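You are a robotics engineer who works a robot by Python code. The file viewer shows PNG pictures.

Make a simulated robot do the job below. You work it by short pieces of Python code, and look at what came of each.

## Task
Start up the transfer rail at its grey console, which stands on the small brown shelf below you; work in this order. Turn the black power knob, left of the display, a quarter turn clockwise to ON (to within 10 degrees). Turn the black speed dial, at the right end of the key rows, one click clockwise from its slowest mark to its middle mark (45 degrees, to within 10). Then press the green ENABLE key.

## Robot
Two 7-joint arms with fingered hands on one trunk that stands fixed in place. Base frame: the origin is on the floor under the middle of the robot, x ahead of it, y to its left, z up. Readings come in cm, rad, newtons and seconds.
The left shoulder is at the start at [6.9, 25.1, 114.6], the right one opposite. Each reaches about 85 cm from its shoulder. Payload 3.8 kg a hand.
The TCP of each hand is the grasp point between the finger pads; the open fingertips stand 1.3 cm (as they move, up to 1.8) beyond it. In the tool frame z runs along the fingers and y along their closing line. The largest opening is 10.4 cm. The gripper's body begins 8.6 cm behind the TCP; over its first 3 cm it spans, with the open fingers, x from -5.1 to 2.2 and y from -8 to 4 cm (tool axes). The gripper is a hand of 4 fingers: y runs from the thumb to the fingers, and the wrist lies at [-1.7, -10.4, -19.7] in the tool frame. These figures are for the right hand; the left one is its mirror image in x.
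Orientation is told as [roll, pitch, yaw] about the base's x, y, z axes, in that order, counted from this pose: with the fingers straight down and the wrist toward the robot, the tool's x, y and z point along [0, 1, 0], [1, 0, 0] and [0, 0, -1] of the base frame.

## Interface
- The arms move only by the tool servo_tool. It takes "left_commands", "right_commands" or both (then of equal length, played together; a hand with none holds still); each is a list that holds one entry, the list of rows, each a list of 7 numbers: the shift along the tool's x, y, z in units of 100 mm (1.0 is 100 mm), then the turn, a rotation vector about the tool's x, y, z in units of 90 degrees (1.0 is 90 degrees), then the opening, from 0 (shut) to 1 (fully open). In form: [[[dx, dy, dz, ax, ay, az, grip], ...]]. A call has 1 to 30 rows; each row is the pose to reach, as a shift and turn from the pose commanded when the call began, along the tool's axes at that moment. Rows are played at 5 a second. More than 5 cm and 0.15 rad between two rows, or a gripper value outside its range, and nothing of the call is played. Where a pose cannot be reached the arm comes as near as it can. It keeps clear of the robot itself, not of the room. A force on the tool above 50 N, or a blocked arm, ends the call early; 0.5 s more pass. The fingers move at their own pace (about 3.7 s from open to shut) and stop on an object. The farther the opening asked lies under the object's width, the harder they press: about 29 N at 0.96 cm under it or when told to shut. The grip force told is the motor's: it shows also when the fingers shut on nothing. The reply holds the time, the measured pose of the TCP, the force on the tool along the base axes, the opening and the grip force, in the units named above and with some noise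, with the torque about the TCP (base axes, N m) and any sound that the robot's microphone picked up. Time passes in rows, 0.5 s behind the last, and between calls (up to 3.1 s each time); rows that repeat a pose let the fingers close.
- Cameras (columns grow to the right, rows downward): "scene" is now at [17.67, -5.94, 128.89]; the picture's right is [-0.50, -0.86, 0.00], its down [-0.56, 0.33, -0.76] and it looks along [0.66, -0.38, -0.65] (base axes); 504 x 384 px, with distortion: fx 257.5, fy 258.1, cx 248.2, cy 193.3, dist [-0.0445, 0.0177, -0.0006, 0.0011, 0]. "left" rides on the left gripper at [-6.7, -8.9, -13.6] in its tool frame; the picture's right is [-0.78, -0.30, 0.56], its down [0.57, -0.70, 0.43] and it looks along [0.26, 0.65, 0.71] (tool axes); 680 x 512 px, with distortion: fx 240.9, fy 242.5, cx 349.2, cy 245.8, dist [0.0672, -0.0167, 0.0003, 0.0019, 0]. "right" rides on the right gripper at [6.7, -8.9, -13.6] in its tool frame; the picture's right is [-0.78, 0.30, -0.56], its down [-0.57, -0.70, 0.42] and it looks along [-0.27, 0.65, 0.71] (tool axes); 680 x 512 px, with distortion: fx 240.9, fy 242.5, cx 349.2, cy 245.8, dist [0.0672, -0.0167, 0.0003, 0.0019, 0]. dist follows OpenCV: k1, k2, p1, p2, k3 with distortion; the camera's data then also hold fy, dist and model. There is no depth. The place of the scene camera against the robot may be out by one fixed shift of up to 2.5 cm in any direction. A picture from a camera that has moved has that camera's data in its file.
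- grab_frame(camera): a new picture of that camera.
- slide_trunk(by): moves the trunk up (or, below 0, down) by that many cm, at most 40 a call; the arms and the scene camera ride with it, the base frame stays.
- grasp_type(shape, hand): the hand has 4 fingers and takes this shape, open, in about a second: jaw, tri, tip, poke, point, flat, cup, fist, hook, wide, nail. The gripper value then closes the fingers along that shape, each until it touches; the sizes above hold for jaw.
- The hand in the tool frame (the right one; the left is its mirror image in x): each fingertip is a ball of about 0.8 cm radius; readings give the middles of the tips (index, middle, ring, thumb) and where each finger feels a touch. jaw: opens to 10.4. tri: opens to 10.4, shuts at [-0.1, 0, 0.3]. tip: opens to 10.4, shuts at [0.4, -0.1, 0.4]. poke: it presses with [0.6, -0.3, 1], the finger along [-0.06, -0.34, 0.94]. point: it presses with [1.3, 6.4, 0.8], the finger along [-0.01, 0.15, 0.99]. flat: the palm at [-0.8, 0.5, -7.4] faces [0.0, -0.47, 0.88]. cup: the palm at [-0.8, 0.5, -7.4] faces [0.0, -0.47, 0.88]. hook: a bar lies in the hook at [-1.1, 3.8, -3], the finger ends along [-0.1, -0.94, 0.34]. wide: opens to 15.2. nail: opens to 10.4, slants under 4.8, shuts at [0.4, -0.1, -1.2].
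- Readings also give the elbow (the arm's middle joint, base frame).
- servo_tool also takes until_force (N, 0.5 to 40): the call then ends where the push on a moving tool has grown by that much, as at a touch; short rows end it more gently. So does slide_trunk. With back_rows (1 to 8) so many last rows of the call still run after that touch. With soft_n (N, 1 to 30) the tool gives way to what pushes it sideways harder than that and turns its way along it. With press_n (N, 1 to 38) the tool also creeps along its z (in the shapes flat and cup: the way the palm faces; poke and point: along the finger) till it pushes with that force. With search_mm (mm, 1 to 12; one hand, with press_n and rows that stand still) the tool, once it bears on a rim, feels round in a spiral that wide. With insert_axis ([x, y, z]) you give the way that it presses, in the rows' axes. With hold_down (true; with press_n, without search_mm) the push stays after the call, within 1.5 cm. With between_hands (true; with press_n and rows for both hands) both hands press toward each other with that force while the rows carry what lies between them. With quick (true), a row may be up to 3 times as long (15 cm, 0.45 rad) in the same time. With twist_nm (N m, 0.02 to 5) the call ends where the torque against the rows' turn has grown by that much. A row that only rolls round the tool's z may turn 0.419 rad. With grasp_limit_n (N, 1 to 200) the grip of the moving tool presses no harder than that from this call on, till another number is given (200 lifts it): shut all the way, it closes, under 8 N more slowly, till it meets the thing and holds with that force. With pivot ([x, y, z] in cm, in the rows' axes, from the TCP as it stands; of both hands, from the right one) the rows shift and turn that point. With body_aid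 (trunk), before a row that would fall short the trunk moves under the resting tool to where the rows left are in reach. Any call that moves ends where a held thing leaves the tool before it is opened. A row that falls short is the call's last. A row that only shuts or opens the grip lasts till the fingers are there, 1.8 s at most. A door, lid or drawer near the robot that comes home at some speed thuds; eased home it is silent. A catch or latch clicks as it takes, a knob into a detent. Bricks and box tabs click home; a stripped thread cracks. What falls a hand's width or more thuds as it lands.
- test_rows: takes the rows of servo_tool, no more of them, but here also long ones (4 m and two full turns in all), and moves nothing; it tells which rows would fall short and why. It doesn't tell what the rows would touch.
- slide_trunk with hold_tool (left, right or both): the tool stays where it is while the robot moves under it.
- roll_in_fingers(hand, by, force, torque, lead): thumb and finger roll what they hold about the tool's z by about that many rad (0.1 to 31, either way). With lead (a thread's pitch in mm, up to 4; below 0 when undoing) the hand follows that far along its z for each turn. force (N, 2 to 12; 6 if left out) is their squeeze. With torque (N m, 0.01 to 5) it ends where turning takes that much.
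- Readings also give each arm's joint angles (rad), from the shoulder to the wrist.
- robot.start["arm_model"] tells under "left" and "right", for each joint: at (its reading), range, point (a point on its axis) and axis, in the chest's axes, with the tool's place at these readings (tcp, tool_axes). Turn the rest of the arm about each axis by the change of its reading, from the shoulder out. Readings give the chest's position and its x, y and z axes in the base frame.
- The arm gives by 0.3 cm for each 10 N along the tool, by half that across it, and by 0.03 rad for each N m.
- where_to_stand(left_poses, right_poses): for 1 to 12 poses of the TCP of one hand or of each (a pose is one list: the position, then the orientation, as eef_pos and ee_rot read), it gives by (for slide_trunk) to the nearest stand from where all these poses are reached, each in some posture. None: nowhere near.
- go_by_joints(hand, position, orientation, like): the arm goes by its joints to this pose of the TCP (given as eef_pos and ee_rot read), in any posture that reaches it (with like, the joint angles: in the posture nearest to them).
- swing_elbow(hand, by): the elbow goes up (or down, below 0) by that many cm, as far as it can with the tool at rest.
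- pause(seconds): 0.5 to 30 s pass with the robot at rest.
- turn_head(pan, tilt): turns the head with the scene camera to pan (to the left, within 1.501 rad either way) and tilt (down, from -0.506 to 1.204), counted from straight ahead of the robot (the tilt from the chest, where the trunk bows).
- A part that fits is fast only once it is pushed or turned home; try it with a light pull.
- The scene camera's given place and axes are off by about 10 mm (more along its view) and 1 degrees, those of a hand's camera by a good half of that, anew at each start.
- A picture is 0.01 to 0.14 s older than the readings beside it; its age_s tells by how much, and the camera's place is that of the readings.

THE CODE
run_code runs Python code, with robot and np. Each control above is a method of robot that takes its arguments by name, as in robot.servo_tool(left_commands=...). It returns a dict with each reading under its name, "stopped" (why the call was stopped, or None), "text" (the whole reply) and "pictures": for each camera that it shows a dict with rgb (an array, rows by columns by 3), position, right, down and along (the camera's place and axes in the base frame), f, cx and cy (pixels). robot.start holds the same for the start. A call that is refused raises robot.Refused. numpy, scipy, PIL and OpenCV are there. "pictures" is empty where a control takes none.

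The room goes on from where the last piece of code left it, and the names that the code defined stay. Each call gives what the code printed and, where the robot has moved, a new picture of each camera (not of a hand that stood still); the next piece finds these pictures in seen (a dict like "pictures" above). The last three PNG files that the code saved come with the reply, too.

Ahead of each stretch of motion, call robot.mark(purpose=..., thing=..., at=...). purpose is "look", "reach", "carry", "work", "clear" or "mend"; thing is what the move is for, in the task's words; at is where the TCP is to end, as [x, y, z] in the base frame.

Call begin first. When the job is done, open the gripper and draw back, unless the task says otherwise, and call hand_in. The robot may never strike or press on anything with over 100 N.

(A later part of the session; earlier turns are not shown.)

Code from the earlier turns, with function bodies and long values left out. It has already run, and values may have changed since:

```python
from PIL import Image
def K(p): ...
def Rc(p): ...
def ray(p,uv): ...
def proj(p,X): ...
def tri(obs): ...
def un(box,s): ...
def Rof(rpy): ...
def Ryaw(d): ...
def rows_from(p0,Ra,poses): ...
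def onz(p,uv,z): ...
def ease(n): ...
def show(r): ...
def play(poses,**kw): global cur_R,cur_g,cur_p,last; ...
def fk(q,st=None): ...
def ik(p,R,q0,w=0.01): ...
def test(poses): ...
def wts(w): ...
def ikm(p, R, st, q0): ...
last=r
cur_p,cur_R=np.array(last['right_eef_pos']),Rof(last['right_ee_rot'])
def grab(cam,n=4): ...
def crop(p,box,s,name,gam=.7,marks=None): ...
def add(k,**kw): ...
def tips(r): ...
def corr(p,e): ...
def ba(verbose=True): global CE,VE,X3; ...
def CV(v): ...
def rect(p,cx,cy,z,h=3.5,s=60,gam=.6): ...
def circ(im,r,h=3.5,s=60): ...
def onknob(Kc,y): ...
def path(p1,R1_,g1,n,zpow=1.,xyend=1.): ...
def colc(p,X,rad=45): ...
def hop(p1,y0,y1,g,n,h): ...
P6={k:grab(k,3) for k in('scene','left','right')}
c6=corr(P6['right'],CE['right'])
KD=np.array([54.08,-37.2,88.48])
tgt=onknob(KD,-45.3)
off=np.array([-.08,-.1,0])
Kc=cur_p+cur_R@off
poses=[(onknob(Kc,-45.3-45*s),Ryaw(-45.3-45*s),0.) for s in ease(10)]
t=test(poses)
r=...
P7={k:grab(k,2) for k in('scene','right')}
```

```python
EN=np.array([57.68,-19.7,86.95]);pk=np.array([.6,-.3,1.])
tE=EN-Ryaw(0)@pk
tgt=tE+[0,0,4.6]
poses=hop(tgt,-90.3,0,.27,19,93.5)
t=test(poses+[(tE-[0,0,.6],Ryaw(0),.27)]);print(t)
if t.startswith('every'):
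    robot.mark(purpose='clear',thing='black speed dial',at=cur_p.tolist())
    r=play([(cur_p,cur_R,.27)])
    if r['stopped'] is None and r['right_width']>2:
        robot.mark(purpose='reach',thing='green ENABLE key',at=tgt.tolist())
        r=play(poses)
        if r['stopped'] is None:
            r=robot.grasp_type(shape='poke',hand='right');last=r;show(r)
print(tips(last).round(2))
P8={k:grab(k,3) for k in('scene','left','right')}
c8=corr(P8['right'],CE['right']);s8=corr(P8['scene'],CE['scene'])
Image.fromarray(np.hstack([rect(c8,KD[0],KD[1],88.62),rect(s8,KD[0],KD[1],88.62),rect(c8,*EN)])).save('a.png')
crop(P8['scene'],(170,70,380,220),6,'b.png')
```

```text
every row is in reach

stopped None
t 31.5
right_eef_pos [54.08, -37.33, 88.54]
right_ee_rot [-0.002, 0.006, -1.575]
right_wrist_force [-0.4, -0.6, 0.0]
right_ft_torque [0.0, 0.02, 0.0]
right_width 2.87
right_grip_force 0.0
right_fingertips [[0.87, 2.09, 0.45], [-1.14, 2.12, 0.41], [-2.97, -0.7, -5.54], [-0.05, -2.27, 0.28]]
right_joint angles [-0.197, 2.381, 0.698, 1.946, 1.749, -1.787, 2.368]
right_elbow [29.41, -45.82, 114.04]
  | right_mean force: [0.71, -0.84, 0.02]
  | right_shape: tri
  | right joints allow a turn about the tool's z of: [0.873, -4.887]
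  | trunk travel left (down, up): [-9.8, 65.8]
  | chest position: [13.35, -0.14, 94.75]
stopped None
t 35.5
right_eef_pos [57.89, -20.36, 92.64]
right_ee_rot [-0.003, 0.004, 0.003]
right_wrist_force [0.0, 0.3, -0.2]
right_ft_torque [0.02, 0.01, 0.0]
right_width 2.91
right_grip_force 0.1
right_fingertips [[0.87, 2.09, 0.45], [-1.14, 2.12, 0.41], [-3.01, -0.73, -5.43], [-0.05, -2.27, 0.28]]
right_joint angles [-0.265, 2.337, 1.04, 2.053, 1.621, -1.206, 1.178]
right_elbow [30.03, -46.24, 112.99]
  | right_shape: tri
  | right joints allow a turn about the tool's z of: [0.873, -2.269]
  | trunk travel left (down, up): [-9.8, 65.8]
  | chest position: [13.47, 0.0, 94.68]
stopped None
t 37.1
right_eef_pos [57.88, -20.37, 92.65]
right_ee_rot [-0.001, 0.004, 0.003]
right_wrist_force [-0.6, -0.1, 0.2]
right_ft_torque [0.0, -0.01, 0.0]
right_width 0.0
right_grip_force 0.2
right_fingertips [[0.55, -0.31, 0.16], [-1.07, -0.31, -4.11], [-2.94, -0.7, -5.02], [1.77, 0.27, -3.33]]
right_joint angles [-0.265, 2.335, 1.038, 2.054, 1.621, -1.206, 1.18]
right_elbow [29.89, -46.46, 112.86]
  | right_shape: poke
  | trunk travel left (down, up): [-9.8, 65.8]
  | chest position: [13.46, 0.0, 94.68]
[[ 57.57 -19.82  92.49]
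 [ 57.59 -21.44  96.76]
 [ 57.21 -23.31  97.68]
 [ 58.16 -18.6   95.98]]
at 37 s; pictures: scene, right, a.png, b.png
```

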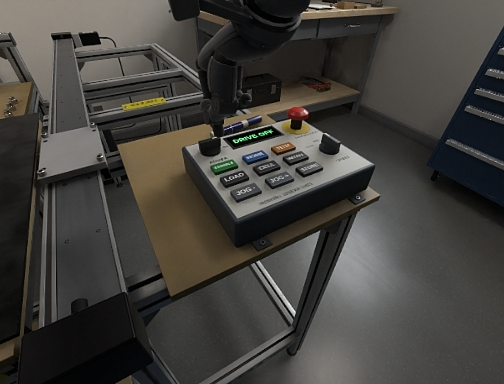

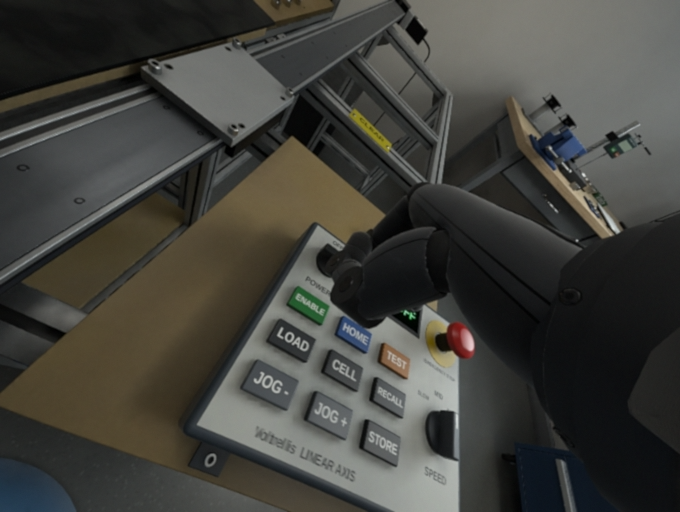

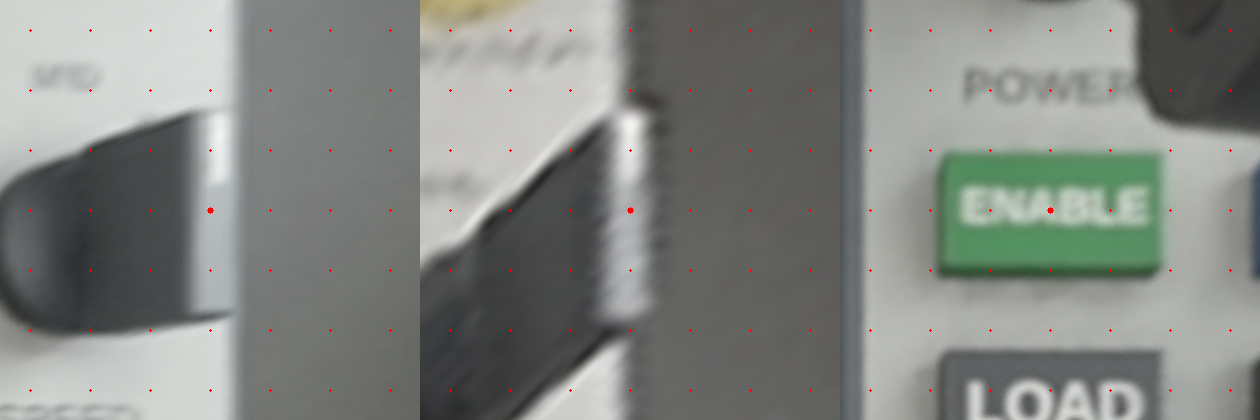

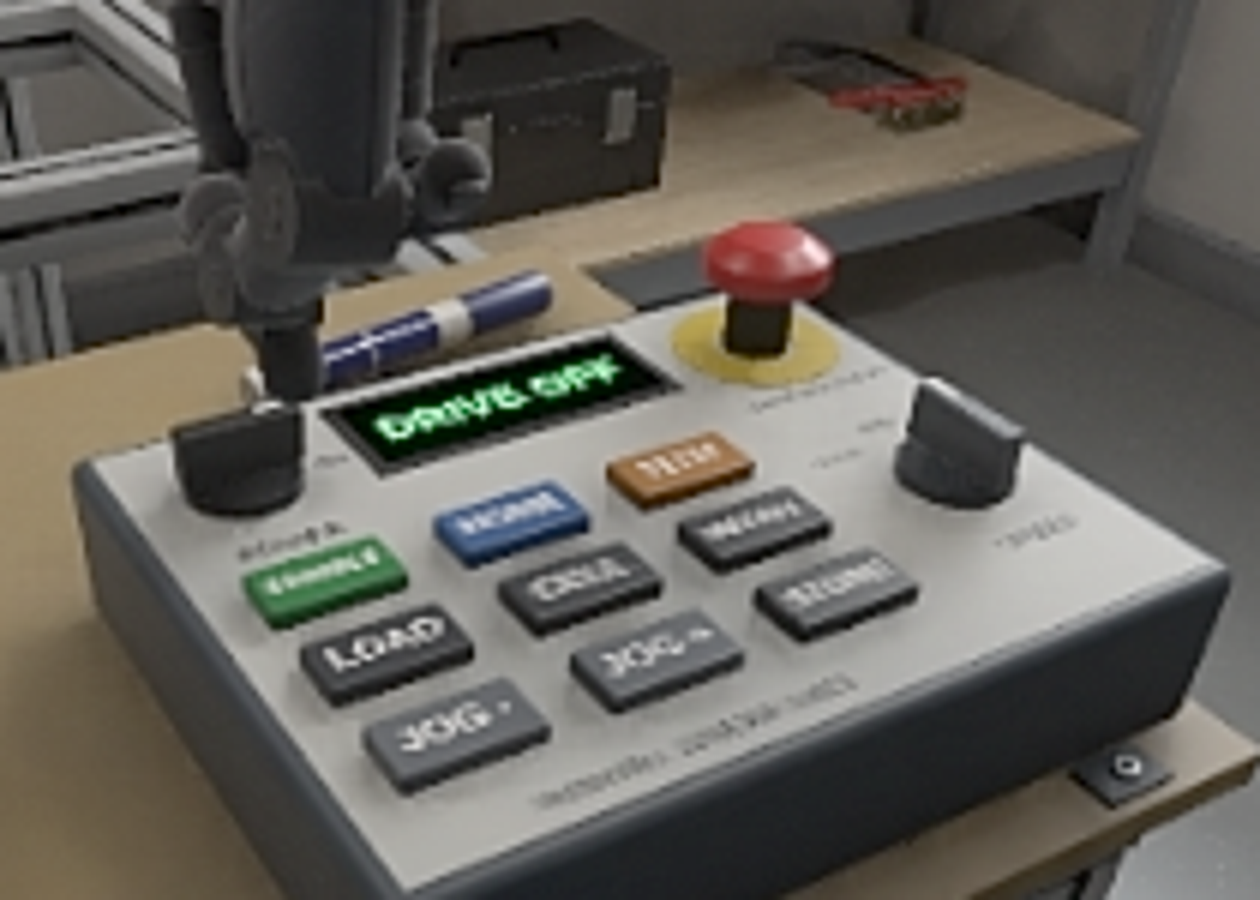

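```python
cur_g=1.
tE=np.array([57.66,-19.7,86.95])-Ryaw(0)@pk
tgt=tE+[0,0,.7]
robot.mark(purpose='reach',thing='green ENABLE key',at=tgt.tolist())
r=play(path(tgt,Ryaw(0),1.,5))
T=tips(last);print(T.round(2))
if r['stopped'] is None and np.linalg.norm(T[0,:2]-[57.63,-19.7])<.4:
    robot.mark(purpose='work',thing='green ENABLE key',at=(tE-[0,0,.4]).tolist())
    zs=list(np.arange(.5,-.95,-.16));zs+=[zs[-1]+d for d in(.6,1.6,2.6)]
    r=play([(tE+[0,0,z],Ryaw(0),1.) for z in zs],until_force=6,back_rows=3)
P9={k:grab(k,2) for k in('scene',)}
crop(P9['scene'],(170,70,380,220),6,'b.png')
```

```text
stopped None
t 38.5
right_eef_pos [57.87, -20.39, 88.69]
right_ee_rot [-0.001, 0.004, 0.001]
right_wrist_force [0.7, 0.3, -0.9]
right_ft_torque [0.01, -0.04, 0.01]
right_width 0.0
right_grip_force 0.1
right_fingertips [[0.69, -0.05, 0.33], [-1.08, -0.4, -4.5], [-3.02, -0.7, -5.36], [0.71, -0.42, -3.95]]
right_joint angles [-0.33, 2.318, 1.011, 2.126, 1.511, -1.162, 1.265]
right_elbow [31.01, -47.14, 111.48]
  | right_shape: poke
  | right joints allow a turn about the tool's z of: [0.873, -2.443]
  | trunk travel left (down, up): [-9.8, 65.8]
  | chest position: [13.39, -0.0, 94.78]
[[ 57.82 -19.7   88.36]
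 [ 57.49 -21.47  93.19]
 [ 57.19 -23.41  94.06]
 [ 57.47 -19.68  92.64]]
stopped None
t 41.8
right_eef_pos [57.85, -20.28, 90.27]
right_ee_rot [0.002, 0.002, 0.0]
right_wrist_force [0.2, -0.1, 0.4]
right_ft_torque [0.02, 0.03, 0.01]
right_width 0.0
right_grip_force 0.1
right_fingertips [[0.68, -0.03, 0.25], [-1.08, -0.4, -4.5], [-3.02, -0.7, -5.36], [0.68, -0.24, -3.92]]
right_joint angles [-0.297, 2.325, 1.019, 2.1, 1.559, -1.176, 1.234]
right_elbow [30.39, -46.6, 112.39]
  | right_shape: poke
  | right joints allow a turn about the tool's z of: [0.873, -2.443]
  | a touch in row 9; it went on from row 11
  | trunk travel left (down, up): [-9.8, 65.8]
  | chest position: [13.39, -0.0, 94.78]
  | heard: click
at 42 s; pictures: scene, right, b.png
```

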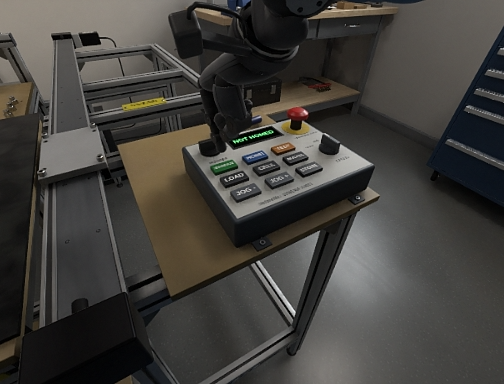

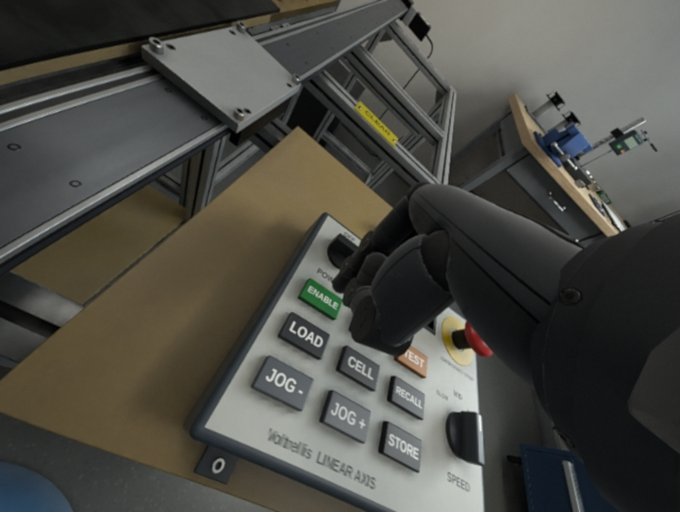

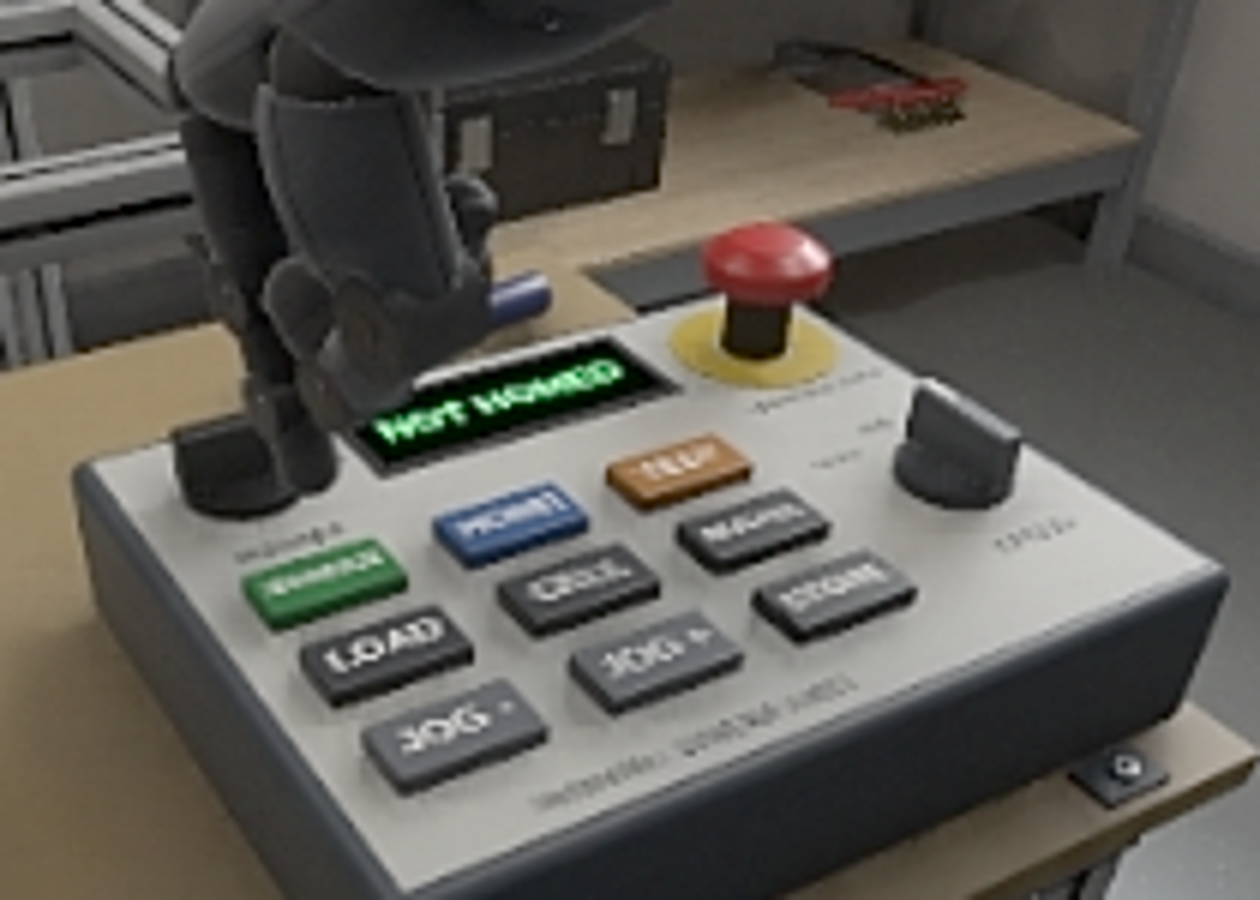

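```python
cur_p,cur_R=np.array(last['right_eef_pos']),Ryaw(0)
tgt=np.array([49,-30,104.])
poses=path(tgt,Ryaw(0),1.,9,.7)
t=test(poses);print(t)
if t.startswith('every'):
    robot.mark(purpose='clear',thing='green ENABLE key',at=tgt.tolist())
    r=play(poses)
    r=robot.grasp_type(shape='jaw',hand='right');last=r;show(r)
PA={k:grab(k,3) for k in('scene','left','right')}
C={k:corr(PA[k],CE[k]) for k in PA}
Image.fromarray(np.vstack([np.hstack([rect(C['left'],63,-19.75,88.62),rect(C['right'],63,-19.75,88.62)]),np.hstack([rect(C['scene'],KD[0],KD[1],88.62),rect(C['right'],KD[0],KD[1],88.62)])])).save('a.png')
crop(PA['scene'],(170,70,380,220),6,'b.png')
```

```text
every row is in reach

stopped None
t 44.4
right_eef_pos [49.21, -30.09, 104.22]
right_ee_rot [0.002, 0.0, 0.0]
right_wrist_force [0.7, 1.1, 0.4]
right_ft_torque [0.03, 0.0, -0.04]
right_width 0.0
right_grip_force 0.1
right_fingertips [[0.68, -0.03, 0.25], [-1.08, -0.4, -4.5], [-3.02, -0.7, -5.36], [0.68, -0.24, -3.92]]
right_joint angles [0.047, 2.061, 1.129, 2.002, 1.871, -1.559, 0.857]
right_elbow [21.29, -52.23, 110.6]
  | right_shape: poke
  | right joints allow a turn about the tool's z of: [1.396, -2.269]
  | trunk travel left (down, up): [-9.8, 65.8]
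  | chest position: [13.34, -0.03, 94.81]
stopped None
t 45.3
right_eef_pos [49.22, -30.08, 104.2]
right_ee_rot [0.002, 0.002, 0.0]
right_wrist_force [0.4, -0.1, 0.9]
right_ft_torque [0.01, 0.0, 0.03]
right_width 9.42
right_grip_force 0.0
right_fingertips [[1.21, 5.23, 0.48], [-1.09, 5.58, 0.43], [-3.4, 5.34, 0.22], [-0.03, -5.79, 0.22]]
right_joint angles [0.047, 2.061, 1.129, 2.002, 1.871, -1.559, 0.857]
right_elbow [21.29, -52.23, 110.6]
  | right_shape: jaw
  | trunk travel left (down, up): [-9.8, 65.8]
  | chest position: [13.35, -0.03, 94.81]
at 45 s; pictures: scene, right, a.png, b.png
```

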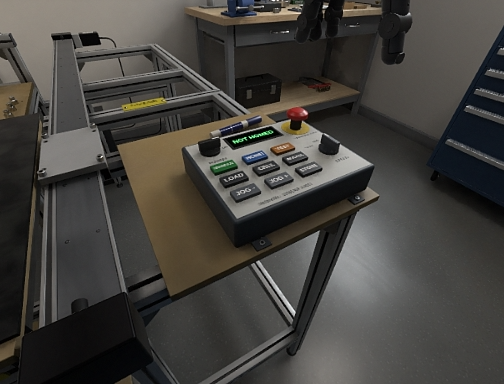

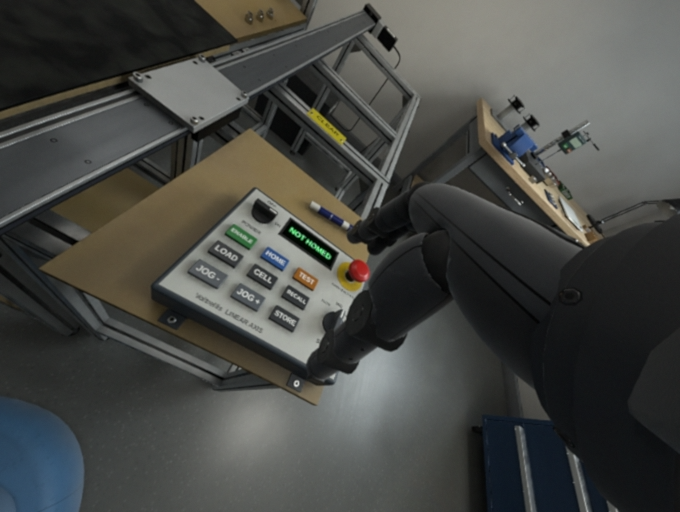

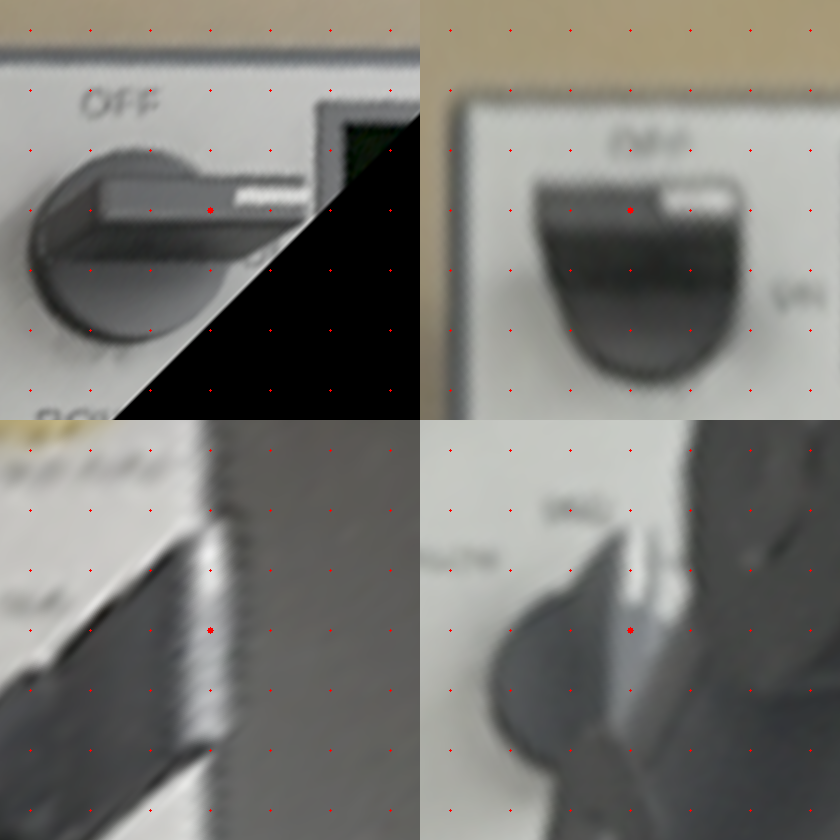

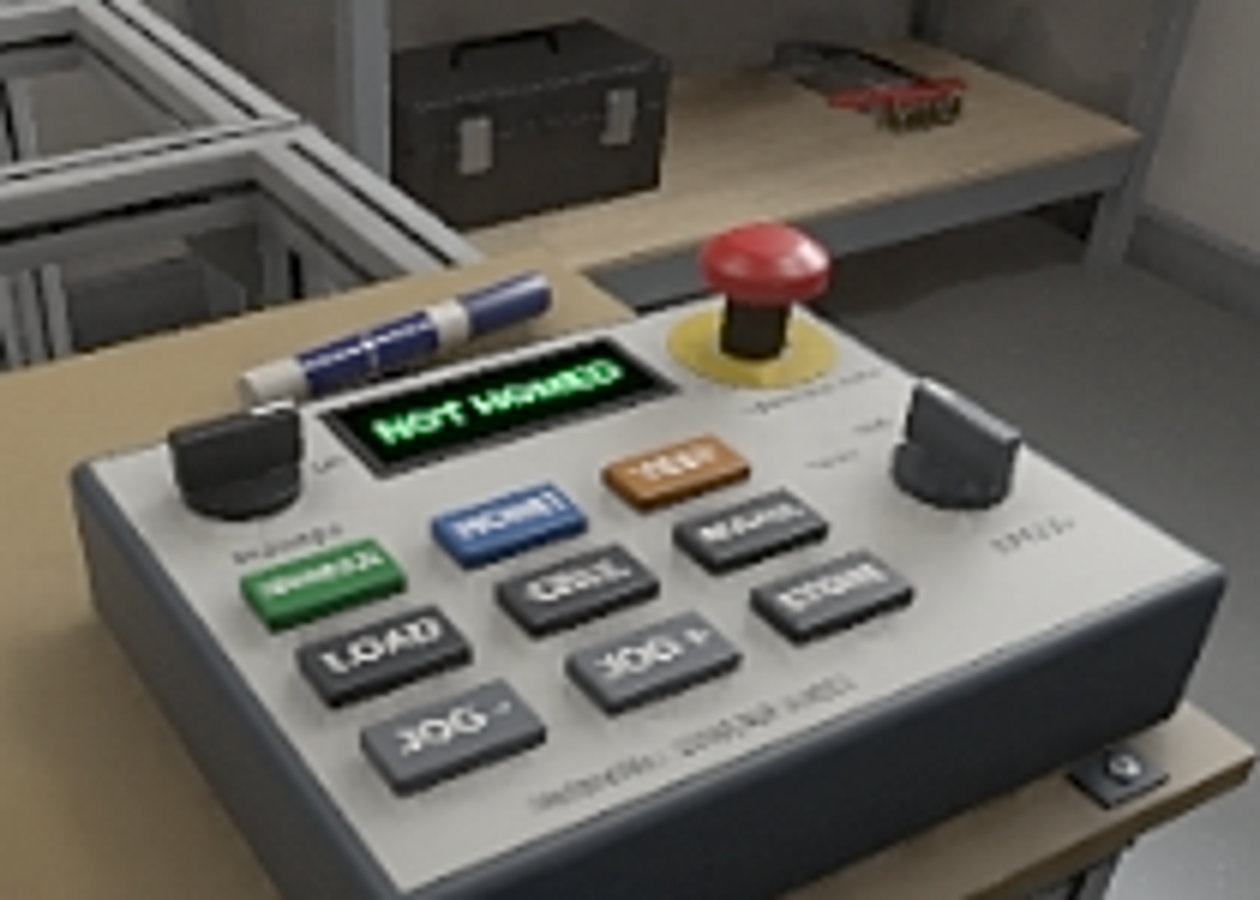

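Request:
hand_in()

```text
Handed in.
```

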